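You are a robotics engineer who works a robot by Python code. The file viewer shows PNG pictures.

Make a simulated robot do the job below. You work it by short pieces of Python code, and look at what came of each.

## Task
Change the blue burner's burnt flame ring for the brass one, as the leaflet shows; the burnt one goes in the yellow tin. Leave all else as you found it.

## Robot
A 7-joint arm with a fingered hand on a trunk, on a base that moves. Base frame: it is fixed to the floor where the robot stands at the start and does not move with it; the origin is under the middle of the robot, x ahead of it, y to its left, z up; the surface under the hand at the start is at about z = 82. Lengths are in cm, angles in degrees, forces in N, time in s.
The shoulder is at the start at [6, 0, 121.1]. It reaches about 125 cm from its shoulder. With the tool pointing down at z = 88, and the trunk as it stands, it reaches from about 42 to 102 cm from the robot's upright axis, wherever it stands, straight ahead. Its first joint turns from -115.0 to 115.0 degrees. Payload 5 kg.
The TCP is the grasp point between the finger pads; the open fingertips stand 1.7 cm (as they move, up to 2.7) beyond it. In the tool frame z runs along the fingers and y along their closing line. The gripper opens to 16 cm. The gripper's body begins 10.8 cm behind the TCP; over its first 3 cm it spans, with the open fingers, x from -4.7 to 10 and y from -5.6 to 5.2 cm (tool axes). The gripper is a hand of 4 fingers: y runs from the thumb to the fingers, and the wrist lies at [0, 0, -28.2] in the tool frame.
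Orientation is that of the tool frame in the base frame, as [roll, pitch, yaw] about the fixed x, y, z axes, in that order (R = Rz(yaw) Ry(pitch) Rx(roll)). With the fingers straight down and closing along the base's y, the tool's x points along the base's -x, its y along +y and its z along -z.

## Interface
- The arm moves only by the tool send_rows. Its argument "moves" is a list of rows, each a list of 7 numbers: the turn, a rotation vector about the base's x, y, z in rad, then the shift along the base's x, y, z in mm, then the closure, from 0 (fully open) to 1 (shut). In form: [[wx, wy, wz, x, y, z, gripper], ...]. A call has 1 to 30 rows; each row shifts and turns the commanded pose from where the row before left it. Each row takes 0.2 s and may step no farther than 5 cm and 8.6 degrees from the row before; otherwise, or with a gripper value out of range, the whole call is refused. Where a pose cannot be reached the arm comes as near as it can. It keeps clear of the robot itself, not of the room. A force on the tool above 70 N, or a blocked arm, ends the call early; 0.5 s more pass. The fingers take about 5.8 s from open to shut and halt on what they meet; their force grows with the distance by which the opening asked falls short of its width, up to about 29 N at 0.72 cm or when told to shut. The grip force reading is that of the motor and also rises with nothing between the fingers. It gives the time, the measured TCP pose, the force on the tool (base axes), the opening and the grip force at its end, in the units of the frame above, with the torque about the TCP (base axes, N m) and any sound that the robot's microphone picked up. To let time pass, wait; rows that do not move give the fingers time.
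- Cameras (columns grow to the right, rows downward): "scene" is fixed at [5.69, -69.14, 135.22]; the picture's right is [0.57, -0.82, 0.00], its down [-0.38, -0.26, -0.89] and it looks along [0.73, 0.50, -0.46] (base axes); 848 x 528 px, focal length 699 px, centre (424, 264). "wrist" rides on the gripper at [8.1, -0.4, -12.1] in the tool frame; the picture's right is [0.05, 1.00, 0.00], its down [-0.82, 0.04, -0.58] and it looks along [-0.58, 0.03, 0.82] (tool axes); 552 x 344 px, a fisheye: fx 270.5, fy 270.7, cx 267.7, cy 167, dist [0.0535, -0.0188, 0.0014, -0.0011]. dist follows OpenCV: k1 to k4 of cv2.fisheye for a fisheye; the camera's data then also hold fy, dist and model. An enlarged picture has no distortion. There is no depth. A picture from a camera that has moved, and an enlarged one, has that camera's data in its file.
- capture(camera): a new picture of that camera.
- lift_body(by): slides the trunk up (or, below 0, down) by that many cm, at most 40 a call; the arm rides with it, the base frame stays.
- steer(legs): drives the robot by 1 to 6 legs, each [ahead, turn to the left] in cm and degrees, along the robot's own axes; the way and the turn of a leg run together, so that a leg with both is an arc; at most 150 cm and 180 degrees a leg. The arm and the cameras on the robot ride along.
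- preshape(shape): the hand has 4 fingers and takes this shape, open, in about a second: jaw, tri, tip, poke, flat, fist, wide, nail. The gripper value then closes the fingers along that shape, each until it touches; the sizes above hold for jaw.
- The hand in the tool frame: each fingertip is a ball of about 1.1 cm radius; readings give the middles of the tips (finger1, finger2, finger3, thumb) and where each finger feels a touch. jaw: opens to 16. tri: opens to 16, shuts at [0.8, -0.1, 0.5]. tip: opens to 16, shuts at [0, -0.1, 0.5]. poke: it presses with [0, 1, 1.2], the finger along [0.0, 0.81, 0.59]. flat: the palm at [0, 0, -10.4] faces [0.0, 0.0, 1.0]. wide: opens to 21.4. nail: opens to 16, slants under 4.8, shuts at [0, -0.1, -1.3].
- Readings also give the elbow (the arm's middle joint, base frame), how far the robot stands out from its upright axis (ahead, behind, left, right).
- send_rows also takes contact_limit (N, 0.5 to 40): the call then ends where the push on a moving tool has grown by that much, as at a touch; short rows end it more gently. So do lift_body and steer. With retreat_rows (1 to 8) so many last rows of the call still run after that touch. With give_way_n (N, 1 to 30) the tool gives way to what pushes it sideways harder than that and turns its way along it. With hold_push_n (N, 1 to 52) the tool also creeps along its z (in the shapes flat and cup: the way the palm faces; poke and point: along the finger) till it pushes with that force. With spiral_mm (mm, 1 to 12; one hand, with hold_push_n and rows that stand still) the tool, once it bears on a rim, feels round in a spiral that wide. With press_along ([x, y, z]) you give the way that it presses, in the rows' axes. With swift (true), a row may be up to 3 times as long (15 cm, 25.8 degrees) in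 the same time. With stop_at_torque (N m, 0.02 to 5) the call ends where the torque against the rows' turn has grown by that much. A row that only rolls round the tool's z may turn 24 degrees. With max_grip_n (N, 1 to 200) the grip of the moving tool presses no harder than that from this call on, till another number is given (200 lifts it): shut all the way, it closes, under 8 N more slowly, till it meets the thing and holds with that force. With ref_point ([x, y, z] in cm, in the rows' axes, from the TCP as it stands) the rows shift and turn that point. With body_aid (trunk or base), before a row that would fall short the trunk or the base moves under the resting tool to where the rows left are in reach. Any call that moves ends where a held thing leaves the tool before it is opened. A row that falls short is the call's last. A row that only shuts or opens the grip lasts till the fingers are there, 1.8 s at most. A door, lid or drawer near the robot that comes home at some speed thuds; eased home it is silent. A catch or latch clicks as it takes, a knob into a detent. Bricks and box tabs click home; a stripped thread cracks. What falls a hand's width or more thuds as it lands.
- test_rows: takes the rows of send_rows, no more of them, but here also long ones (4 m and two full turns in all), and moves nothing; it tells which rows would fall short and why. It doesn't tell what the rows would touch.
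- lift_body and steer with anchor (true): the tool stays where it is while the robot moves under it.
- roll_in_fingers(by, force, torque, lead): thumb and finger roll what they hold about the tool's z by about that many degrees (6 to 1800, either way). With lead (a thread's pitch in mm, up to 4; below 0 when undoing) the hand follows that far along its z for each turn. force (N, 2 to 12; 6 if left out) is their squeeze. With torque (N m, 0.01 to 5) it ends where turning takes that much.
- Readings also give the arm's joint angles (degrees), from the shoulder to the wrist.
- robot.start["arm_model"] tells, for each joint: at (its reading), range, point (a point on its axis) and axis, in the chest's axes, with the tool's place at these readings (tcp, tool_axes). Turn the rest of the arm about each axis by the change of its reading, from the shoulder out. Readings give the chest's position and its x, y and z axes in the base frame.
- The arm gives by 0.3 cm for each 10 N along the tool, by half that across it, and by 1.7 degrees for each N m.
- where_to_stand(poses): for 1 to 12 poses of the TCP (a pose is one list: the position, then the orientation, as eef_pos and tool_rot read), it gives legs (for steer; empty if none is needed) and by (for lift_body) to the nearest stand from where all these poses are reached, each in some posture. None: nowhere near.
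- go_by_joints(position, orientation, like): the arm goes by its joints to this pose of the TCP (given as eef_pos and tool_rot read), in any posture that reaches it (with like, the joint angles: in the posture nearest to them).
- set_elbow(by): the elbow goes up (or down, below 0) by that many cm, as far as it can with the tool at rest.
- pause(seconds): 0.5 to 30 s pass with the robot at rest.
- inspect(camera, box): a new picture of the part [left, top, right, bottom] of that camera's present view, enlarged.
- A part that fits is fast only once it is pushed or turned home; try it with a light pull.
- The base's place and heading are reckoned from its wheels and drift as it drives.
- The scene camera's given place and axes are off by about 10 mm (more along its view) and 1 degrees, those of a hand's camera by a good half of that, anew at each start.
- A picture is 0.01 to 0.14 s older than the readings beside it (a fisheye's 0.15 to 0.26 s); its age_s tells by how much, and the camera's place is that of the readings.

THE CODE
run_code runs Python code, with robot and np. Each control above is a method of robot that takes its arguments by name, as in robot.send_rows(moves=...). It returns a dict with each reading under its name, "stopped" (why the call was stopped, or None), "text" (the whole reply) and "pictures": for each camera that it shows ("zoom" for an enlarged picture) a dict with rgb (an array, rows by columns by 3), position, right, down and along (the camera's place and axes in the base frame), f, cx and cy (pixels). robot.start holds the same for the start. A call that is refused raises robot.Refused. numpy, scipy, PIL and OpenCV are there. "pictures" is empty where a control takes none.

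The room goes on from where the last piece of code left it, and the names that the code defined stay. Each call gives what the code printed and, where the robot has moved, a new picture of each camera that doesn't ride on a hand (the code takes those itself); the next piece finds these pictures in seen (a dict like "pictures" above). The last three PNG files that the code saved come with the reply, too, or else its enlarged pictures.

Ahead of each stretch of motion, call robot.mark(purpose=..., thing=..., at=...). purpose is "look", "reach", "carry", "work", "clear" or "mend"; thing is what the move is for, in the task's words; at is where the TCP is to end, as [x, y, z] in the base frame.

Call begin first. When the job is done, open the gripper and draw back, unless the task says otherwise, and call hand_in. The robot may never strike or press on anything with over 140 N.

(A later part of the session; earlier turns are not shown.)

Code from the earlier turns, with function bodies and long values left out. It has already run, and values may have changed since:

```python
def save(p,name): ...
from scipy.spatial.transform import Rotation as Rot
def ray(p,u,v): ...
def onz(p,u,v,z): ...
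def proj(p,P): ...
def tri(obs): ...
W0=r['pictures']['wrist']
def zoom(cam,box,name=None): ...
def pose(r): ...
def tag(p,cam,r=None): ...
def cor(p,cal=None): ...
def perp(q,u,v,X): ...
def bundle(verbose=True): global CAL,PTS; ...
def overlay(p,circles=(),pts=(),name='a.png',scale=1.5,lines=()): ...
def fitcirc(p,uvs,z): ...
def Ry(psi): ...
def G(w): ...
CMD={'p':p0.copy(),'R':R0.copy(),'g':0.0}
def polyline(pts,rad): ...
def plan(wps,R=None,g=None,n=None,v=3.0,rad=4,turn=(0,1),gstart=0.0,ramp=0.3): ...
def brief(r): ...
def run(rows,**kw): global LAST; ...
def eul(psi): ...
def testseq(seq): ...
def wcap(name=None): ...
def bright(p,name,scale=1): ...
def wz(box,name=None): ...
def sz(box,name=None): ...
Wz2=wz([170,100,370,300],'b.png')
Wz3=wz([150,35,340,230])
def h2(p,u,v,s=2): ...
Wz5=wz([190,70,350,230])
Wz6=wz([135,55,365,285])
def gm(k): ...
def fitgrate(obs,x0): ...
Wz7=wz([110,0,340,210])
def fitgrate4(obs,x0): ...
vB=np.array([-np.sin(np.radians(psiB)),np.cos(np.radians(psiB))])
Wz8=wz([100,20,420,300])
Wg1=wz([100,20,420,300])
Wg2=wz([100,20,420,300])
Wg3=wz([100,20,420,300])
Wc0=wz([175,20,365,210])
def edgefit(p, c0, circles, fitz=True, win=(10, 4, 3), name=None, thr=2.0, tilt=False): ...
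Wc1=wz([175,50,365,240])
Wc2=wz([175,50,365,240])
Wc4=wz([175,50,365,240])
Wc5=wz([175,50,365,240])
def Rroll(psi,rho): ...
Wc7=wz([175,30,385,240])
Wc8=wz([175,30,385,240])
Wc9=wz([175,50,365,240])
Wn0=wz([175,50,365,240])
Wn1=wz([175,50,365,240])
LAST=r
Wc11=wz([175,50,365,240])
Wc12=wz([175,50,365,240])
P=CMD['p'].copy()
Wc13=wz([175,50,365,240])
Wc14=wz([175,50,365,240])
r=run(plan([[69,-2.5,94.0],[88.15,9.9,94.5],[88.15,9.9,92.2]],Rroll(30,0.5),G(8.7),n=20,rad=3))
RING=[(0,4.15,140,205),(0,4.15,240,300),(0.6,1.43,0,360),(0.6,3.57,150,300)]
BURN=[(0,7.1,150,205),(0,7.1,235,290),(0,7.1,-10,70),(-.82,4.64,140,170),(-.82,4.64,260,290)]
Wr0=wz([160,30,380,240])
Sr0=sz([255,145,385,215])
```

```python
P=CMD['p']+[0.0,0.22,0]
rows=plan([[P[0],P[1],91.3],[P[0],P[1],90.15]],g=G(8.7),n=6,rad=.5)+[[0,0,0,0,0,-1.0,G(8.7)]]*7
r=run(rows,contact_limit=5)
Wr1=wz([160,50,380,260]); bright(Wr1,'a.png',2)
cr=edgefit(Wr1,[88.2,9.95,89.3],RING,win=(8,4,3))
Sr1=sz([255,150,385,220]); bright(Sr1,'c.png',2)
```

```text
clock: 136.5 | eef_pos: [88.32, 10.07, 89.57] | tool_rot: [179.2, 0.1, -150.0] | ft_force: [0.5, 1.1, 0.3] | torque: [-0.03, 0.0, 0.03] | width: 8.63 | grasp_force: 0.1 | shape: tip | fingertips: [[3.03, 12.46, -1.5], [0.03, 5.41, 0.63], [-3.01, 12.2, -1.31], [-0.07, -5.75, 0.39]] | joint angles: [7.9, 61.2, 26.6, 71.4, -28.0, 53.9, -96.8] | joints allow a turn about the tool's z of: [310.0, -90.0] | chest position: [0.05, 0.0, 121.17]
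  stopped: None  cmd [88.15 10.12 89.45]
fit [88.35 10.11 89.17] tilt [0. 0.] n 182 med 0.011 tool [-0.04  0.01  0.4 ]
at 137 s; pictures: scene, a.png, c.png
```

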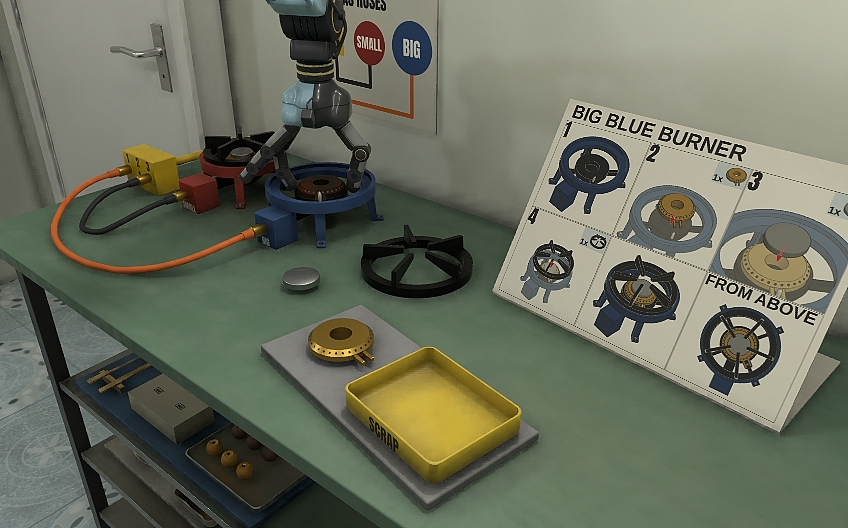

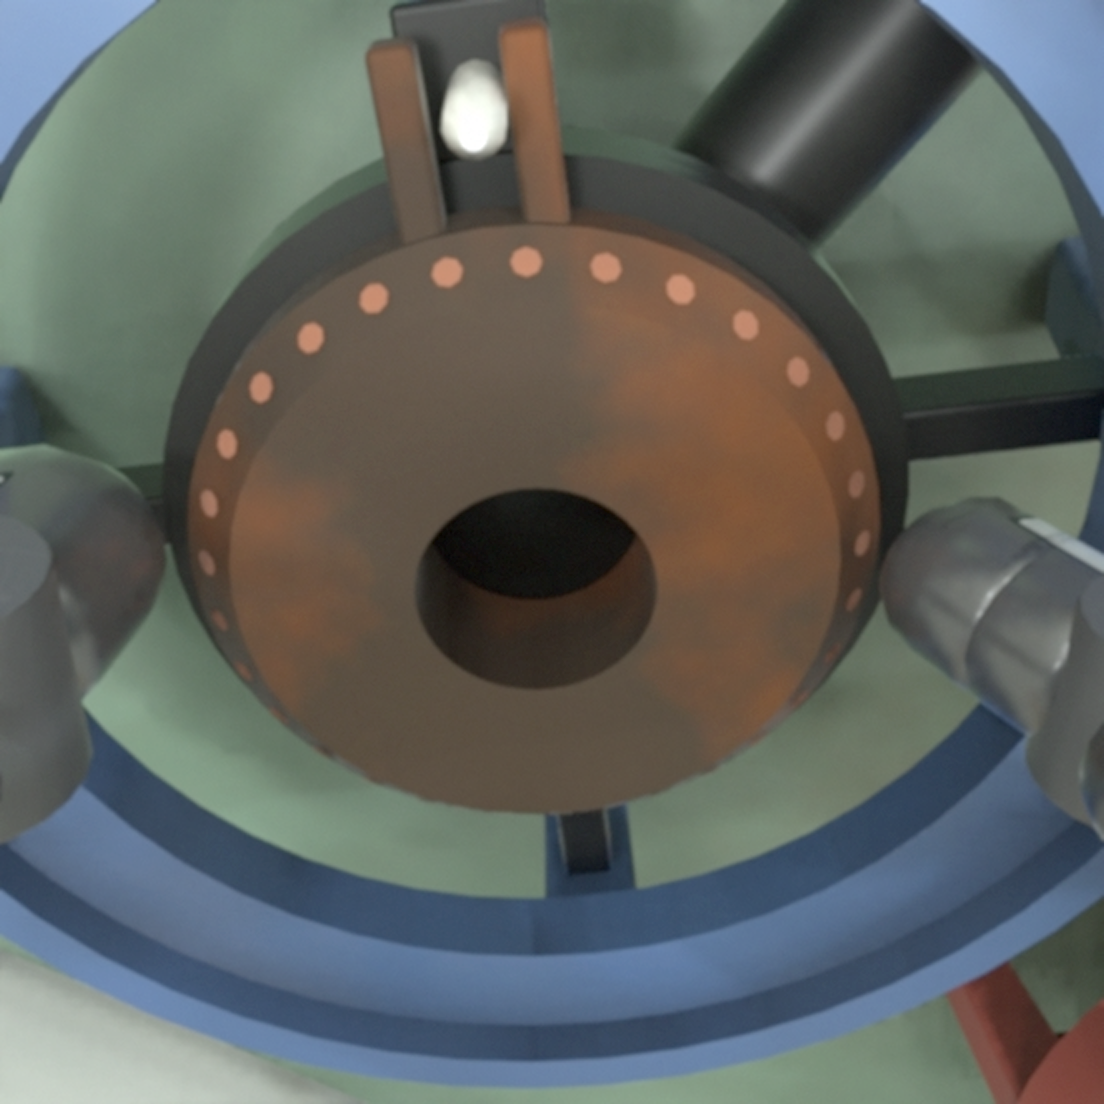

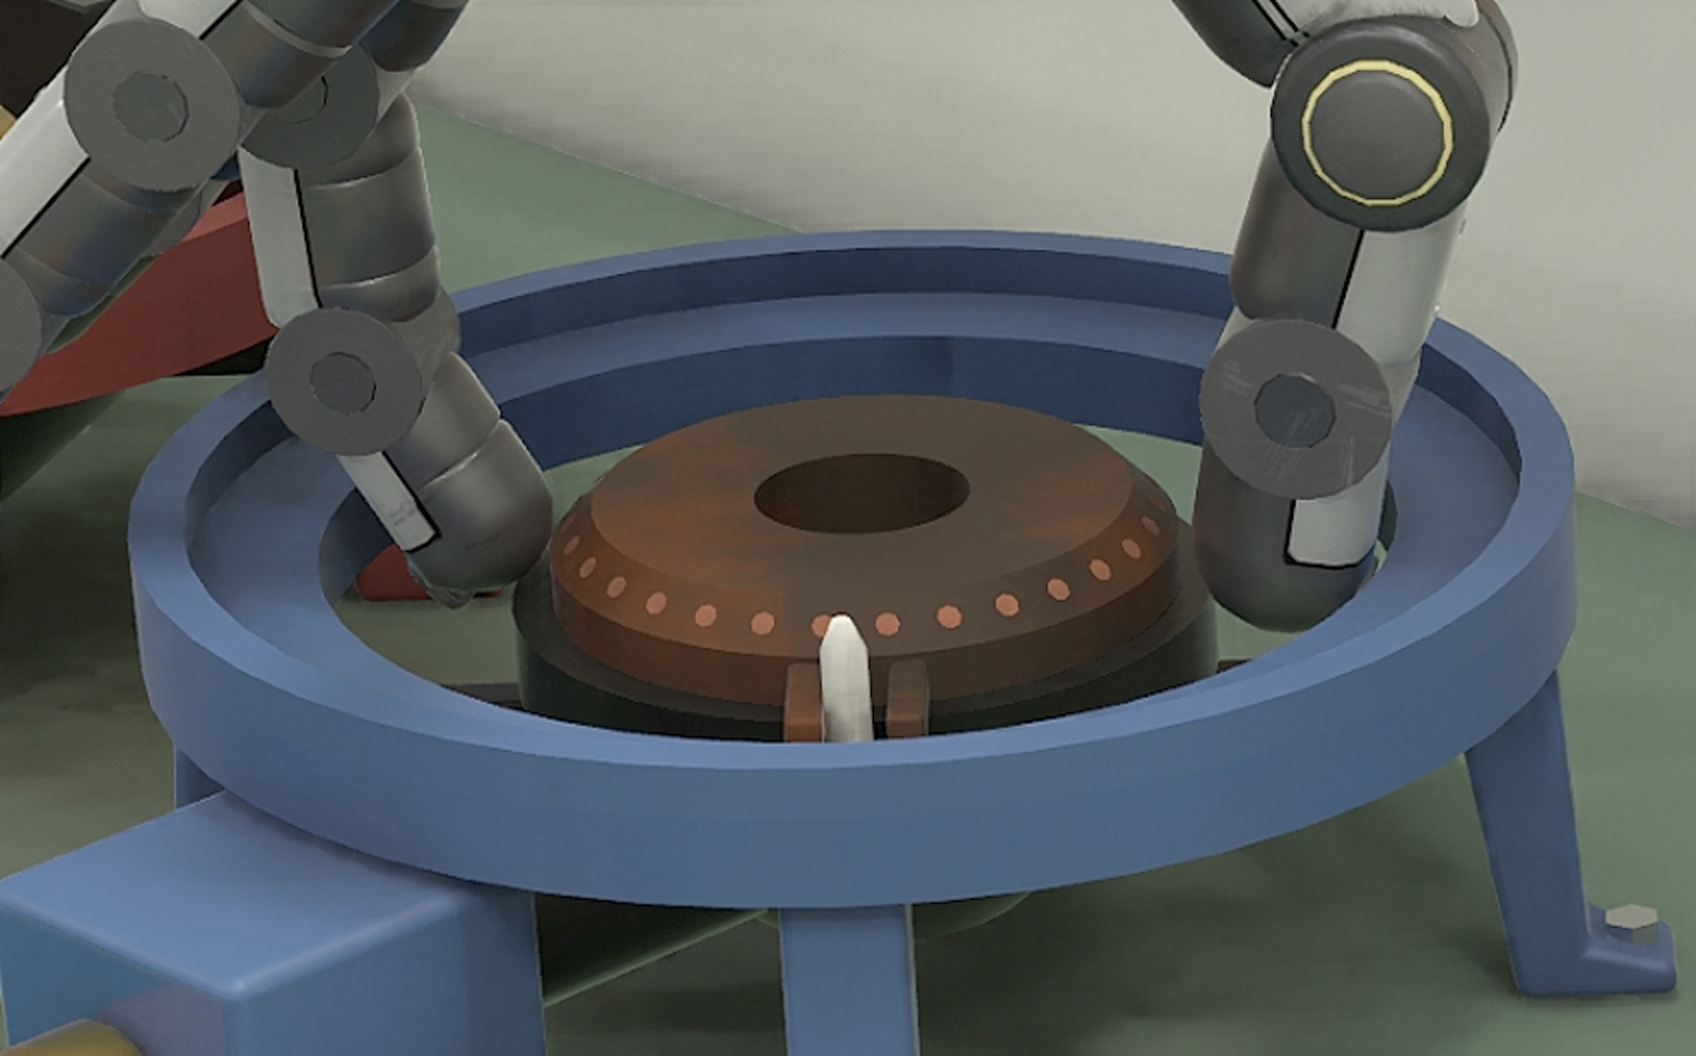

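```python
r=run([[0,0,0,*(1.2*vB),0,G(8.2)],[0,0,0,0,0,-1.0,G(7.8)],[0,0,0,0,0,-1.5,G(7.0)]]+[[0,0,0,0,0,0,G(6.8)]]*3,max_grip_n=200)
Wr2=wz([160,50,380,260]); bright(Wr2,'a.png',2)
cr=edgefit(Wr2,[88.3,10.05,89.2],RING,win=(8,4,3))
Sr2=sz([255,150,385,220]); bright(Sr2,'c.png',2)
```

```text
clock: 138.2 | eef_pos: [88.08, 10.14, 89.57] | tool_rot: [179.2, 0.2, -150.0] | ft_force: [-0.1, -1.2, 5.6] | mean force: [-0.58, 0.0, 5.33] | torque: [0.0, 0.02, -0.03] | width: 7.57 | grasp_force: 11.4 | shape: tip | fingertips: [[3.03, 11.01, -0.28], [0.03, 4.82, 0.63], [-3.07, 11.62, -0.72], [-0.04, -5.11, 0.31]] | touch: [-, [0.0, 4.15, 0.99], -, [0.06, -4.29, 0.88]] | joint angles: [7.8, 61.1, 26.6, 71.6, -28.0, 53.8, -96.7] | joints allow a turn about the tool's z of: [310.0, -90.0] | chest position: [0.0, 0.0, 121.17]
  stopped: None  cmd [88.09 10.22 89.2 ]
fit [88.18  9.95 89.32] tilt [0. 0.] n 177 med 0.011 tool [ 0.01 -0.22  0.25]
at 138 s; pictures: scene, a.png, c.png
```

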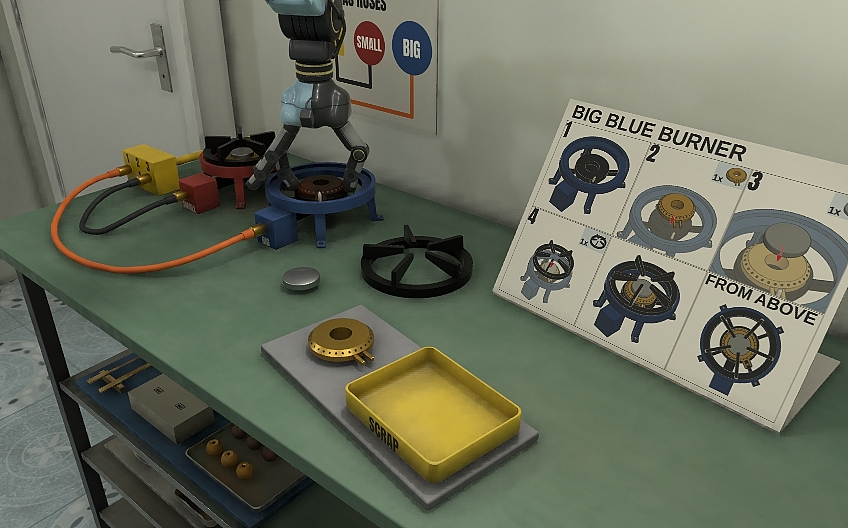

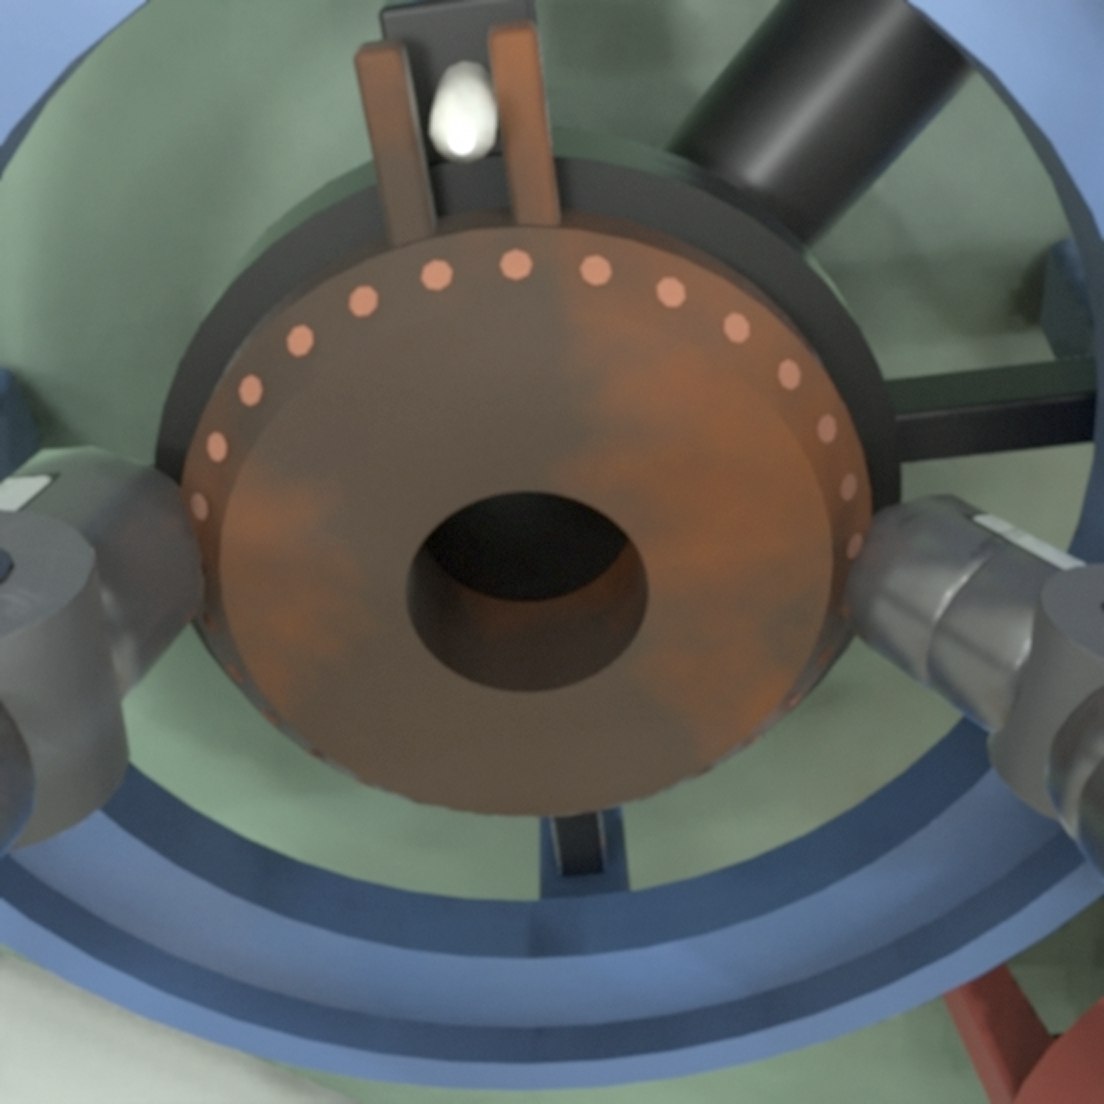

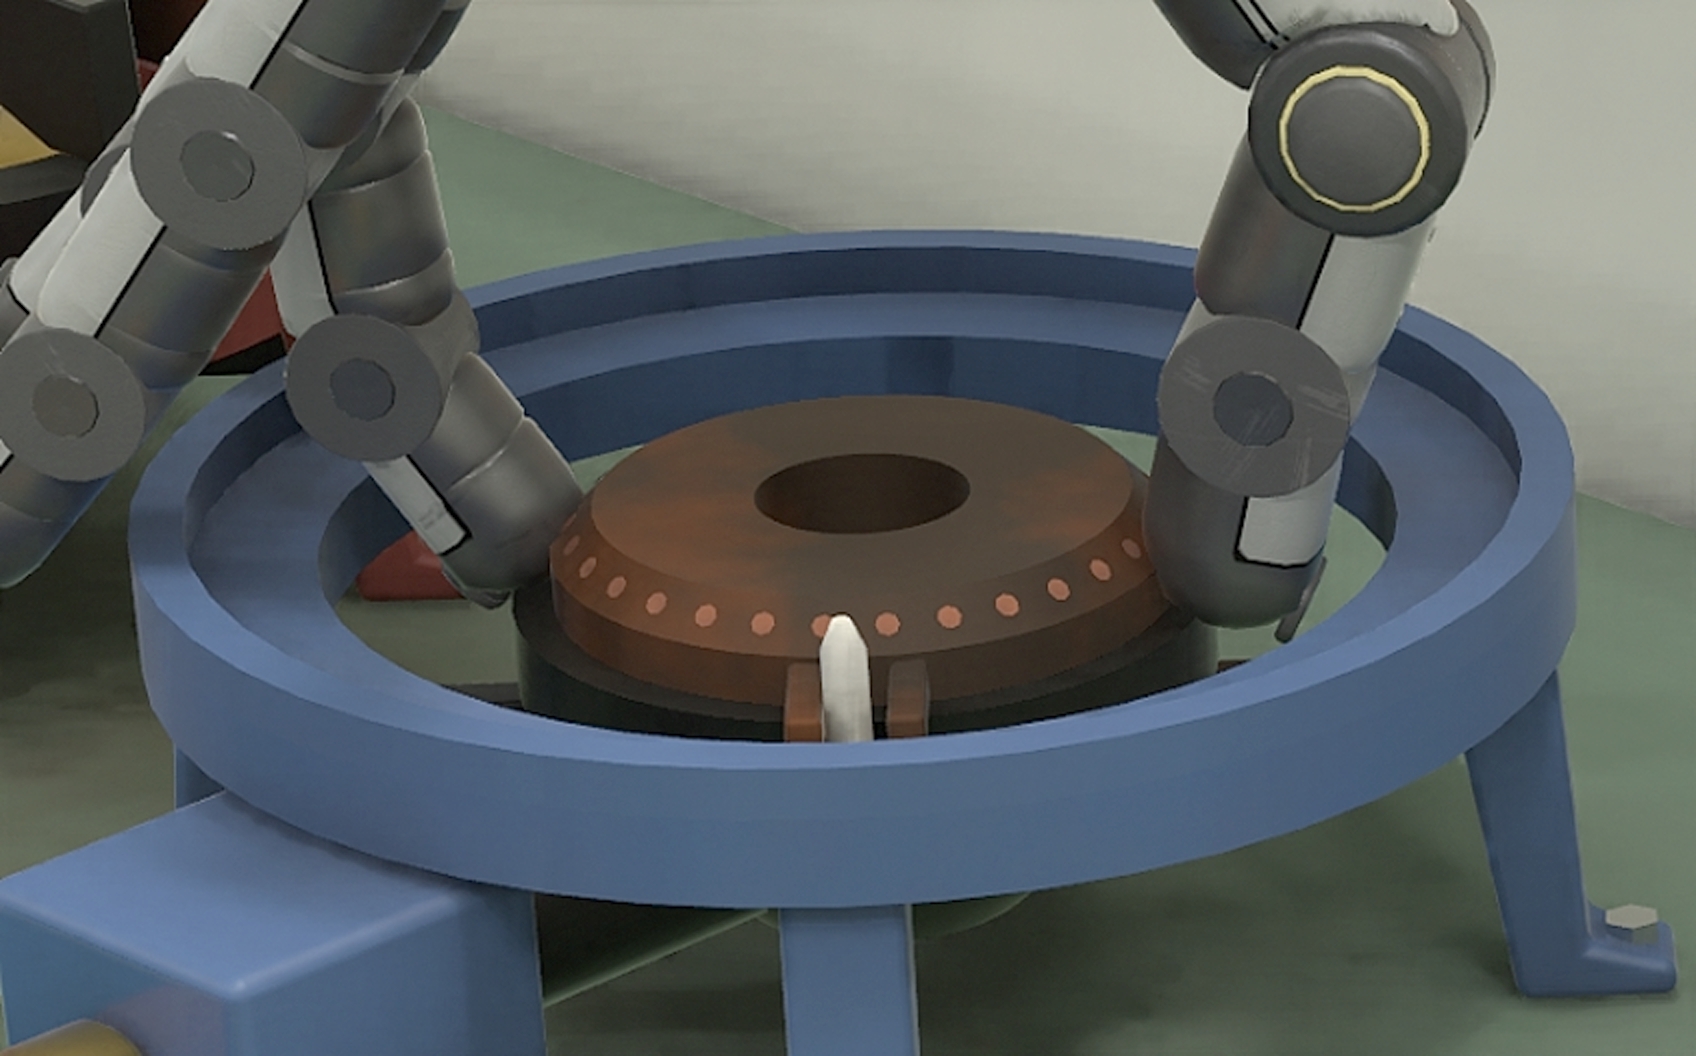

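```python
r=run([[0,0,0,0,0,-1.0,1.0]]*2+[[0,0,0,0,0,0,1.0]]*2)
Wr2=wz([160,50,380,260])
cr=edgefit(Wr2,[88.3,10.05,89.2],RING,win=(8,4,3),name='a.png')
```

```text
clock: 139.2 | eef_pos: [88.16, 10.16, 89.59] | tool_rot: [179.0, 0.3, -150.1] | ft_force: [-0.3, 0.1, 11.4] | mean force: [-0.21, -1.29, 11.0] | torque: [0.14, 0.1, -0.03] | width: 7.29 | grasp_force: 18.4 | shape: tip | fingertips: [[2.96, 11.07, -0.33], [-0.09, 4.59, 0.64], [-2.96, 10.87, -0.18], [0.0, -5.06, 0.43]] | touch: [-, [0.01, 3.96, 0.88], -, [-0.01, -4.36, 0.77]] | joint angles: [7.9, 61.1, 26.7, 71.5, -27.9, 53.8, -96.7] | joints allow a turn about the tool's z of: [310.0, -90.0] | chest position: [-0.05, 0.04, 121.16]
  stopped: None  cmd [88.09 10.22 89.  ]
fit [88.03 10.08 89.3 ] tilt [0. 0.] n 176 med 0.011 tool [ 0.16 -0.01  0.29]
at 139 s; pictures: scene, a.png
```

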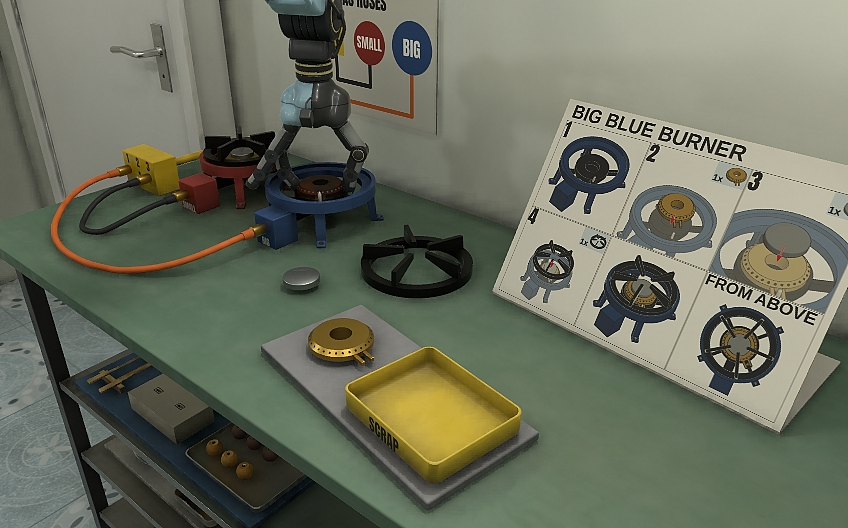

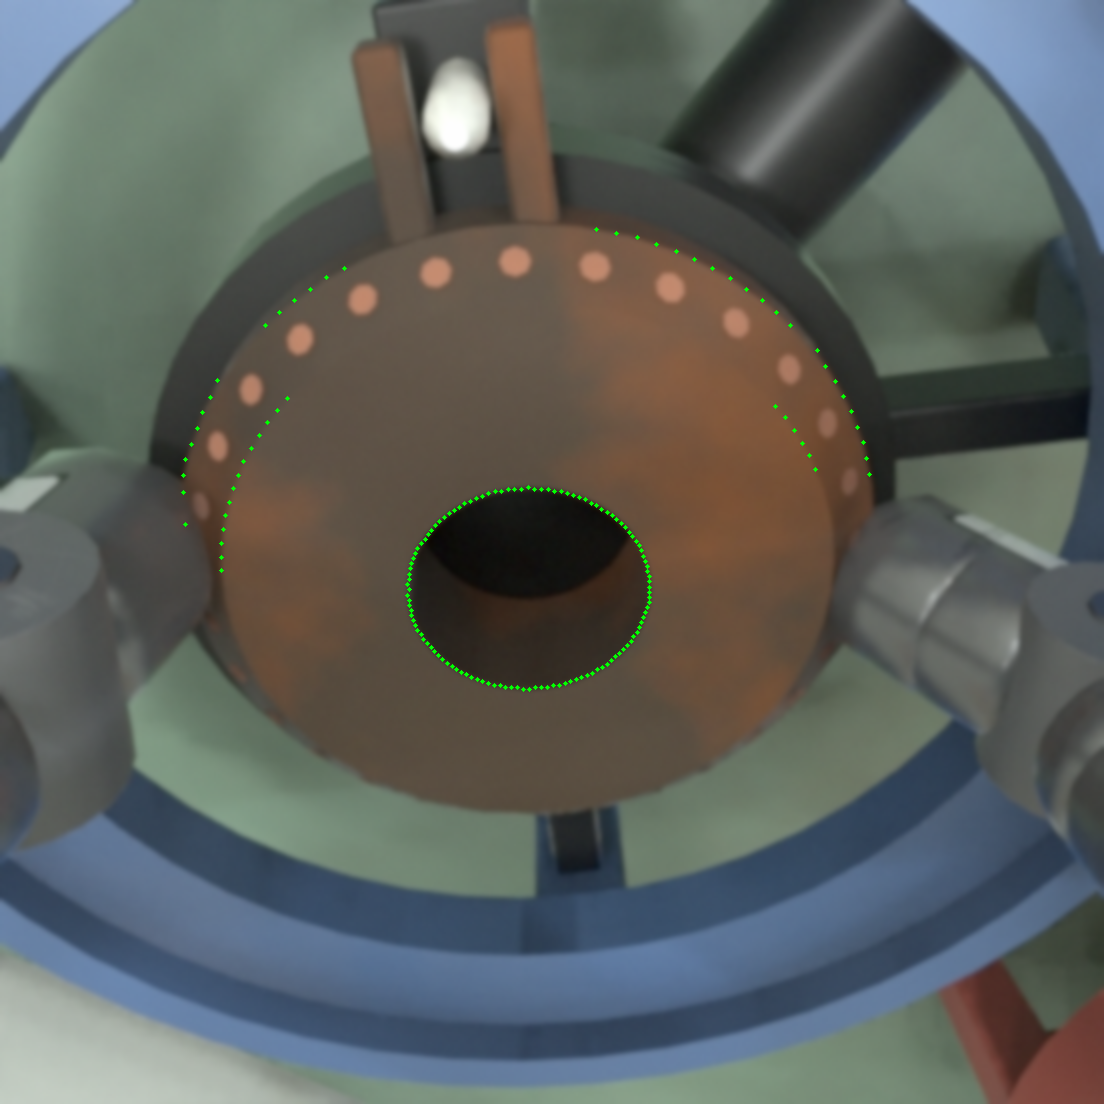

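```python
# fixed camera-in-tool transform (mean of many pictures) to drop reading noise
pics=[W0,Wz2,Wz3,Wz5,Wz6,Wz7,Wz8,Wg1,Wg2,Wc0,Wc1,Wc2,Wc4,Wc5,Wc7,Wc8,Wc9,Wn0,Wn1,Wc11,Wc12,Wc13,Wr0,Wr1]
T=np.array([p['tR'].T@(p['position']-p['tp']) for p in pics]); print(np.median(T,0),T.std(0))
CT=np.median(T,0); CR=Rot.from_matrix([p['tR'].T@np.stack([p['right'],p['down'],p['along']],1) for p in pics]).mean().as_matrix()
def tag(p,cam,r=None):
    p['cam']=cam
    if r is not None:
        p['tp'],p['tR']=pose(r); fixw(p)
    return p
def fixw(p):
    p['position']=p['tp']+p['tR']@CT; M=p['tR']@CR; p['right'],p['down'],p['along']=M.T
for p in pics+[Wr2,Wg3,Wc14]: fixw(p)
edgefit(Wr2,[88.2,10.05,89.2],RING,win=(8,4,3))
GRIP_R={'p':CMD['p'].copy(),'R':CMD['R'].copy(),'meas':pose(LAST)}
robot.mark(purpose='carry',thing="burnt flame ring",at=[54.3,-36.2,86.0])
r=run([[0,0,0,0,0,z,1.0] for z in (2,3,3,4,5,5,4,2)])
Wr3=wz([160,50,380,260]); bright(Wr3,'a.png',2)
Sr3=sz([255,140,385,215]); bright(Sr3,'c.png',2)
```

```text
[  8.08  -0.4  -12.09] [0.08 0.07 0.09]
fit [88.13  9.97 89.22] tilt [0. 0.] n 176 med 0.01 tool [ 0.12 -0.16  0.37]
clock: 140.9 | eef_pos: [88.06, 10.21, 91.65] | tool_rot: [179.3, 0.2, -150.0] | ft_force: [0.8, 0.3, 0.4] | torque: [-0.01, 0.01, -0.02] | width: 4.88 | grasp_force: 0.0 | shape: tip | fingertips: [[2.94, 11.54, -0.73], [0.08, 3.11, 0.55], [-2.96, 11.55, -0.75], [0.01, -3.83, 0.32]] | joint angles: [8.1, 59.5, 27.0, 71.9, -27.5, 55.0, -96.9] | joints allow a turn about the tool's z of: [310.0, -90.0] | chest position: [-0.16, -0.06, 121.12] | stopped in row 8: the held thing left the tool; the commanded pose is now the measured one
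  stopped: stopped in row 8: the held thing left the tool; the commanded pose is now the measured one  cmd [88.06 10.21 91.65]
at 141 s; pictures: scene, a.png, c.png
```

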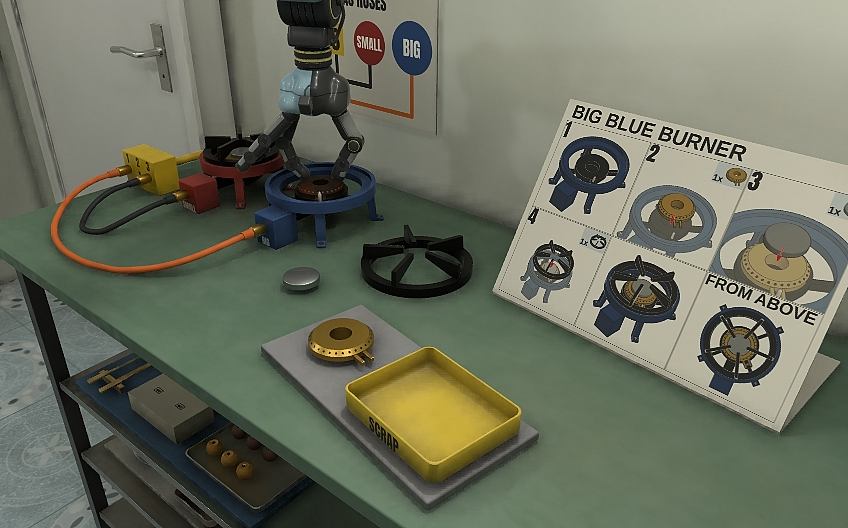

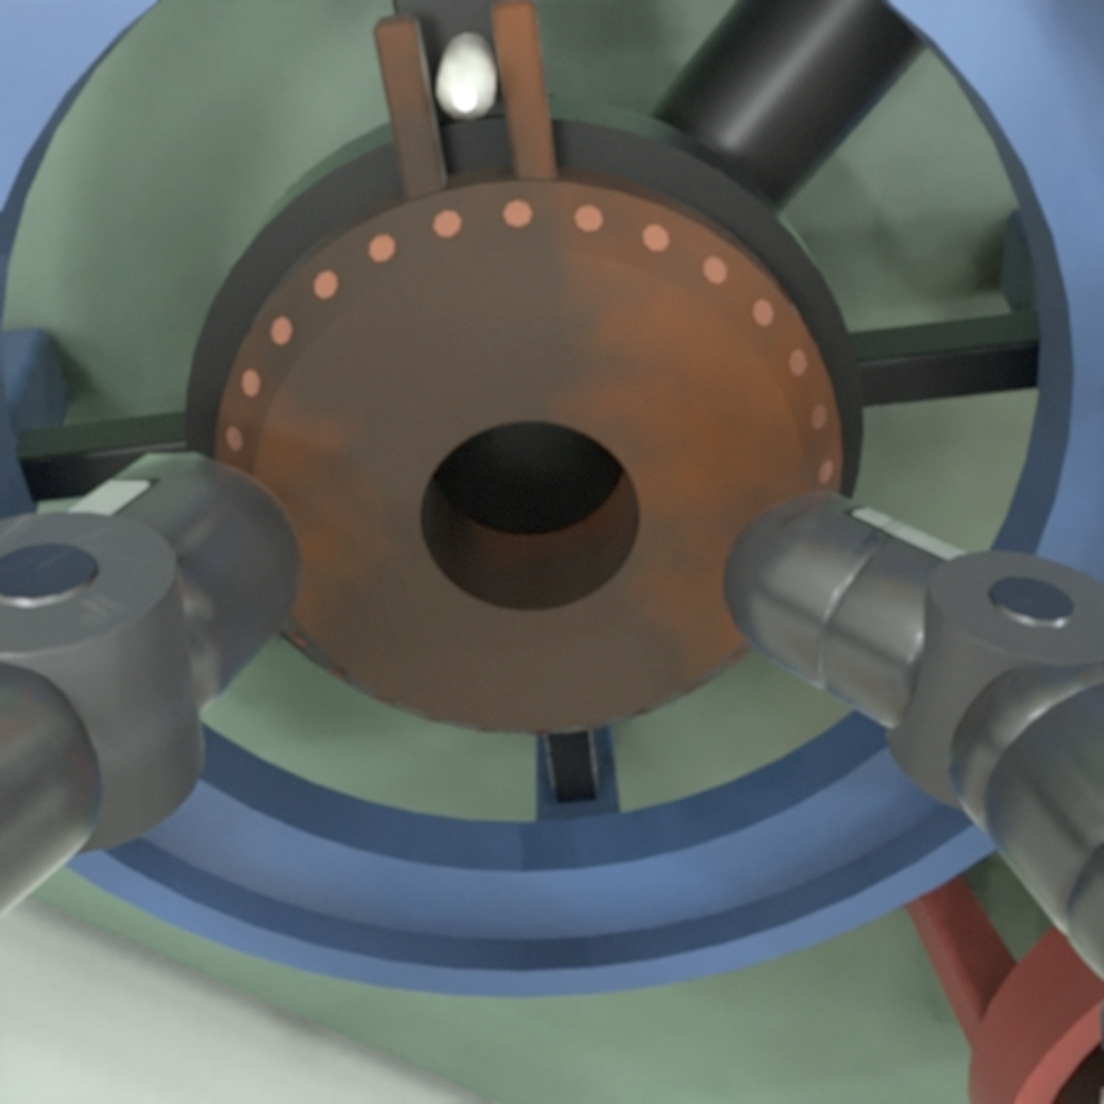

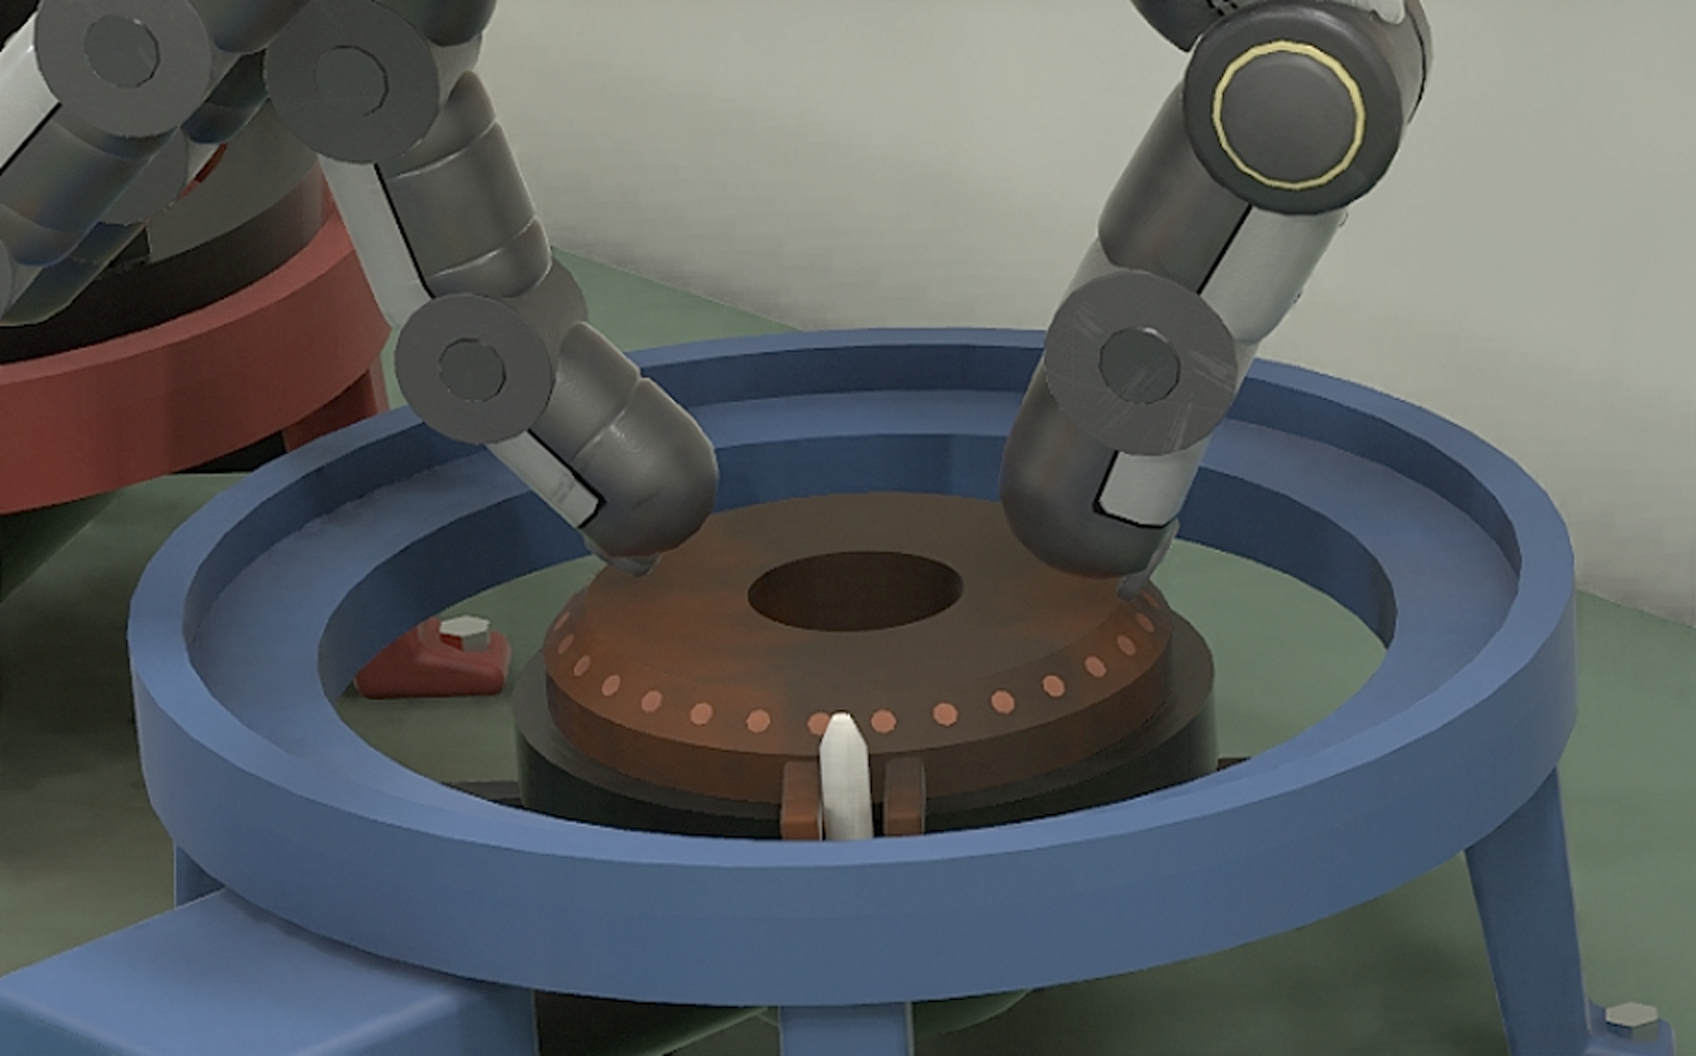

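```python
cr=edgefit(Wr3,[88.13,10.05,89.25],RING,win=(8,4,3))
tp=np.r_[cr[:2]+3.05*vB,89.63]
robot.mark(purpose='mend',thing="burnt flame ring",at=tp.tolist())
r=run(plan([[ (CMD['p'][0]+tp[0])/2,(CMD['p'][1]+tp[1])/2,92.6],[tp[0]-.05,tp[1],91.9]],Rroll(30,3.7),G(3.0),n=7,rad=1.2))
```

```text
fit [88.09 10.08 89.46] tilt [0. 0.] n 187 med 0.011 tool [ 0.05 -0.15  2.19]
clock: 143.2 | eef_pos: [86.57, 12.78, 91.97] | tool_rot: [176.2, -0.1, -150.0] | ft_force: [0.1, 0.3, 0.9] | torque: [0.01, -0.01, 0.03] | width: 3.14 | grasp_force: 0.0 | shape: tip | fingertips: [[2.99, 12.56, -1.44], [0.06, 2.56, 0.6], [-3.03, 12.4, -1.43], [-0.01, -2.78, 0.4]] | joint angles: [8.2, 59.3, 28.6, 73.0, -25.6, 55.5, -96.8] | joints allow a turn about the tool's z of: [310.0, -90.0] | chest position: [-0.14, -0.07, 121.12]
  stopped: None  cmd [86.51 12.72 91.9 ]
at 143 s; pictures: scene
```

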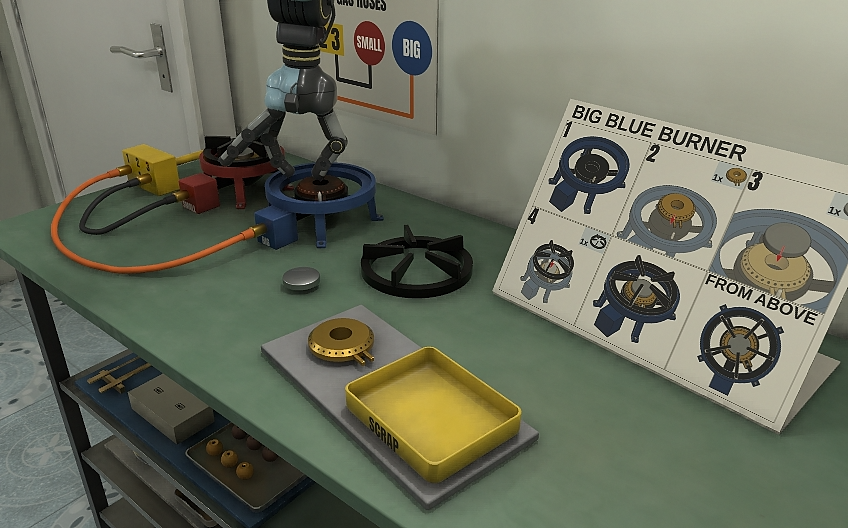

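```python
RING2=[(0,4.15,140,205),(0,4.15,240,275),(0.6,1.43,170,250),(0.6,3.57,150,280)]
Wr4=wz([120,50,350,260]); 
cr=edgefit(Wr4,[88.13,10.05,89.25],RING2,win=(8,4,3),name='a.png')
Sr4=sz([245,140,375,215]); bright(Sr4,'c.png',2)
```

```text
fit [88.01 10.2  89.4 ] tilt [0. 0.] n 89 med 0.007 tool [ 0.04 -3.12  2.37]
at 143 s; pictures: a.png, c.png
```

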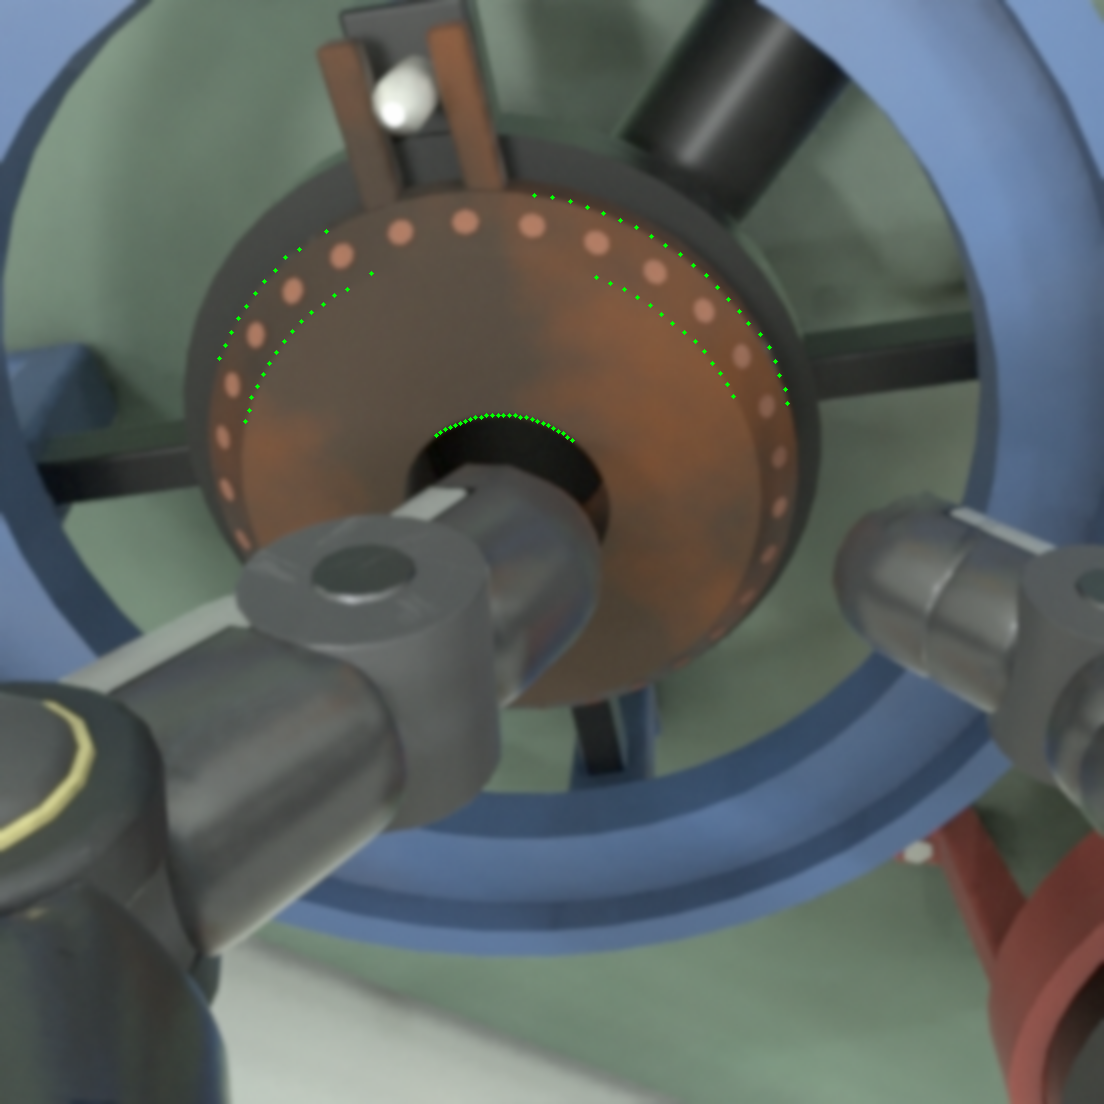

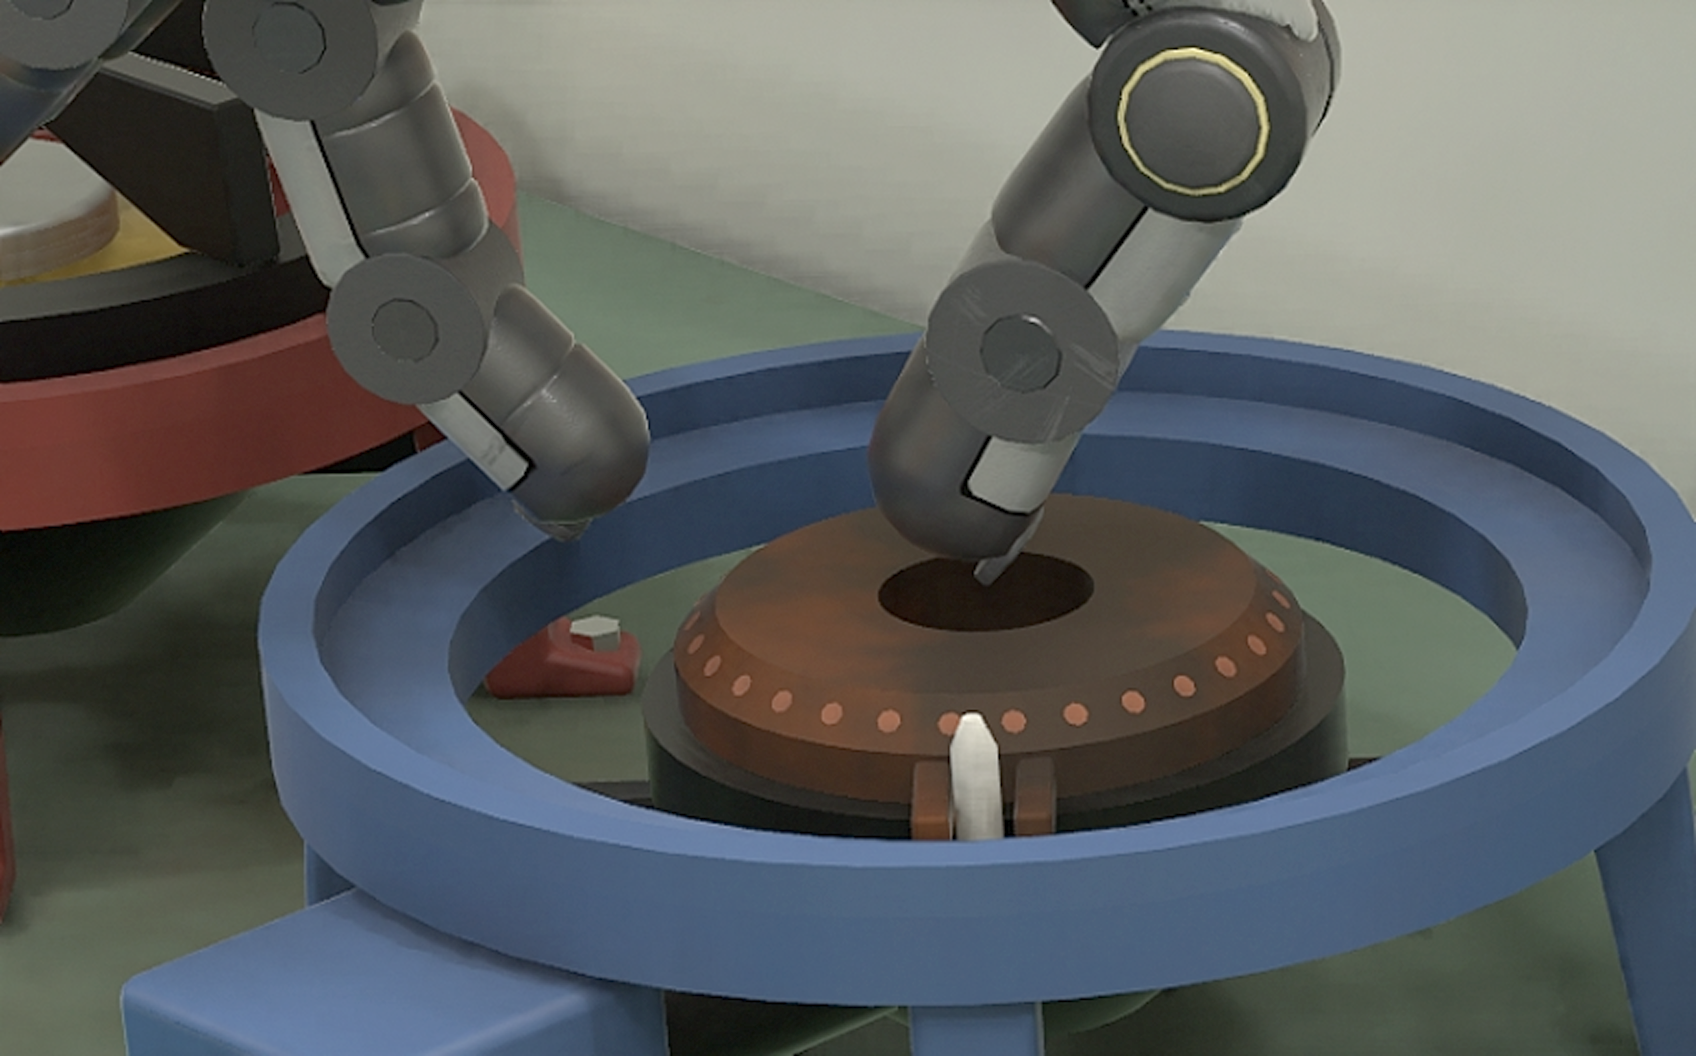

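```python
P=CMD['p'].copy()
rows=plan([[P[0]-.04,P[1]+.02,90.1]],g=G(3.0),n=6)+[[0,0,0,0,0,-1.1,G(3.0)]]*5
r=run(rows,contact_limit=7)
Wr5=wz([120,50,350,260]); 
cr=edgefit(Wr5,[88.1,10.1,89.3],RING2,win=(8,4,3),name='a.png')
Sr5=sz([235,145,375,225]); bright(Sr5,'c.png',2)
```

```text
clock: 145.9 | eef_pos: [86.56, 12.73, 89.63] | tool_rot: [176.3, -0.1, -150.0] | ft_force: [1.3, 0.7, -0.4] | torque: [-0.06, -0.02, 0.03] | width: 3.14 | grasp_force: 0.0 | shape: tip | fingertips: [[2.99, 12.56, -1.44], [0.06, 2.56, 0.6], [-3.03, 12.4, -1.43], [-0.03, -2.74, 0.38]] | touch: [-, -, -, [0.49, -3.36, 0.06]] | joint angles: [7.8, 60.8, 28.0, 73.1, -26.1, 53.9, -96.6] | joints allow a turn about the tool's z of: [310.0, -90.0] | chest position: [-0.15, -0.06, 121.12]
  stopped: None  cmd [86.47 12.74 89.55]
fit [88.02 10.04 89.32] tilt [0. 0.] n 89 med 0.01 tool [ 0.08 -3.07  0.11]
at 146 s; pictures: scene, a.png, c.png
```

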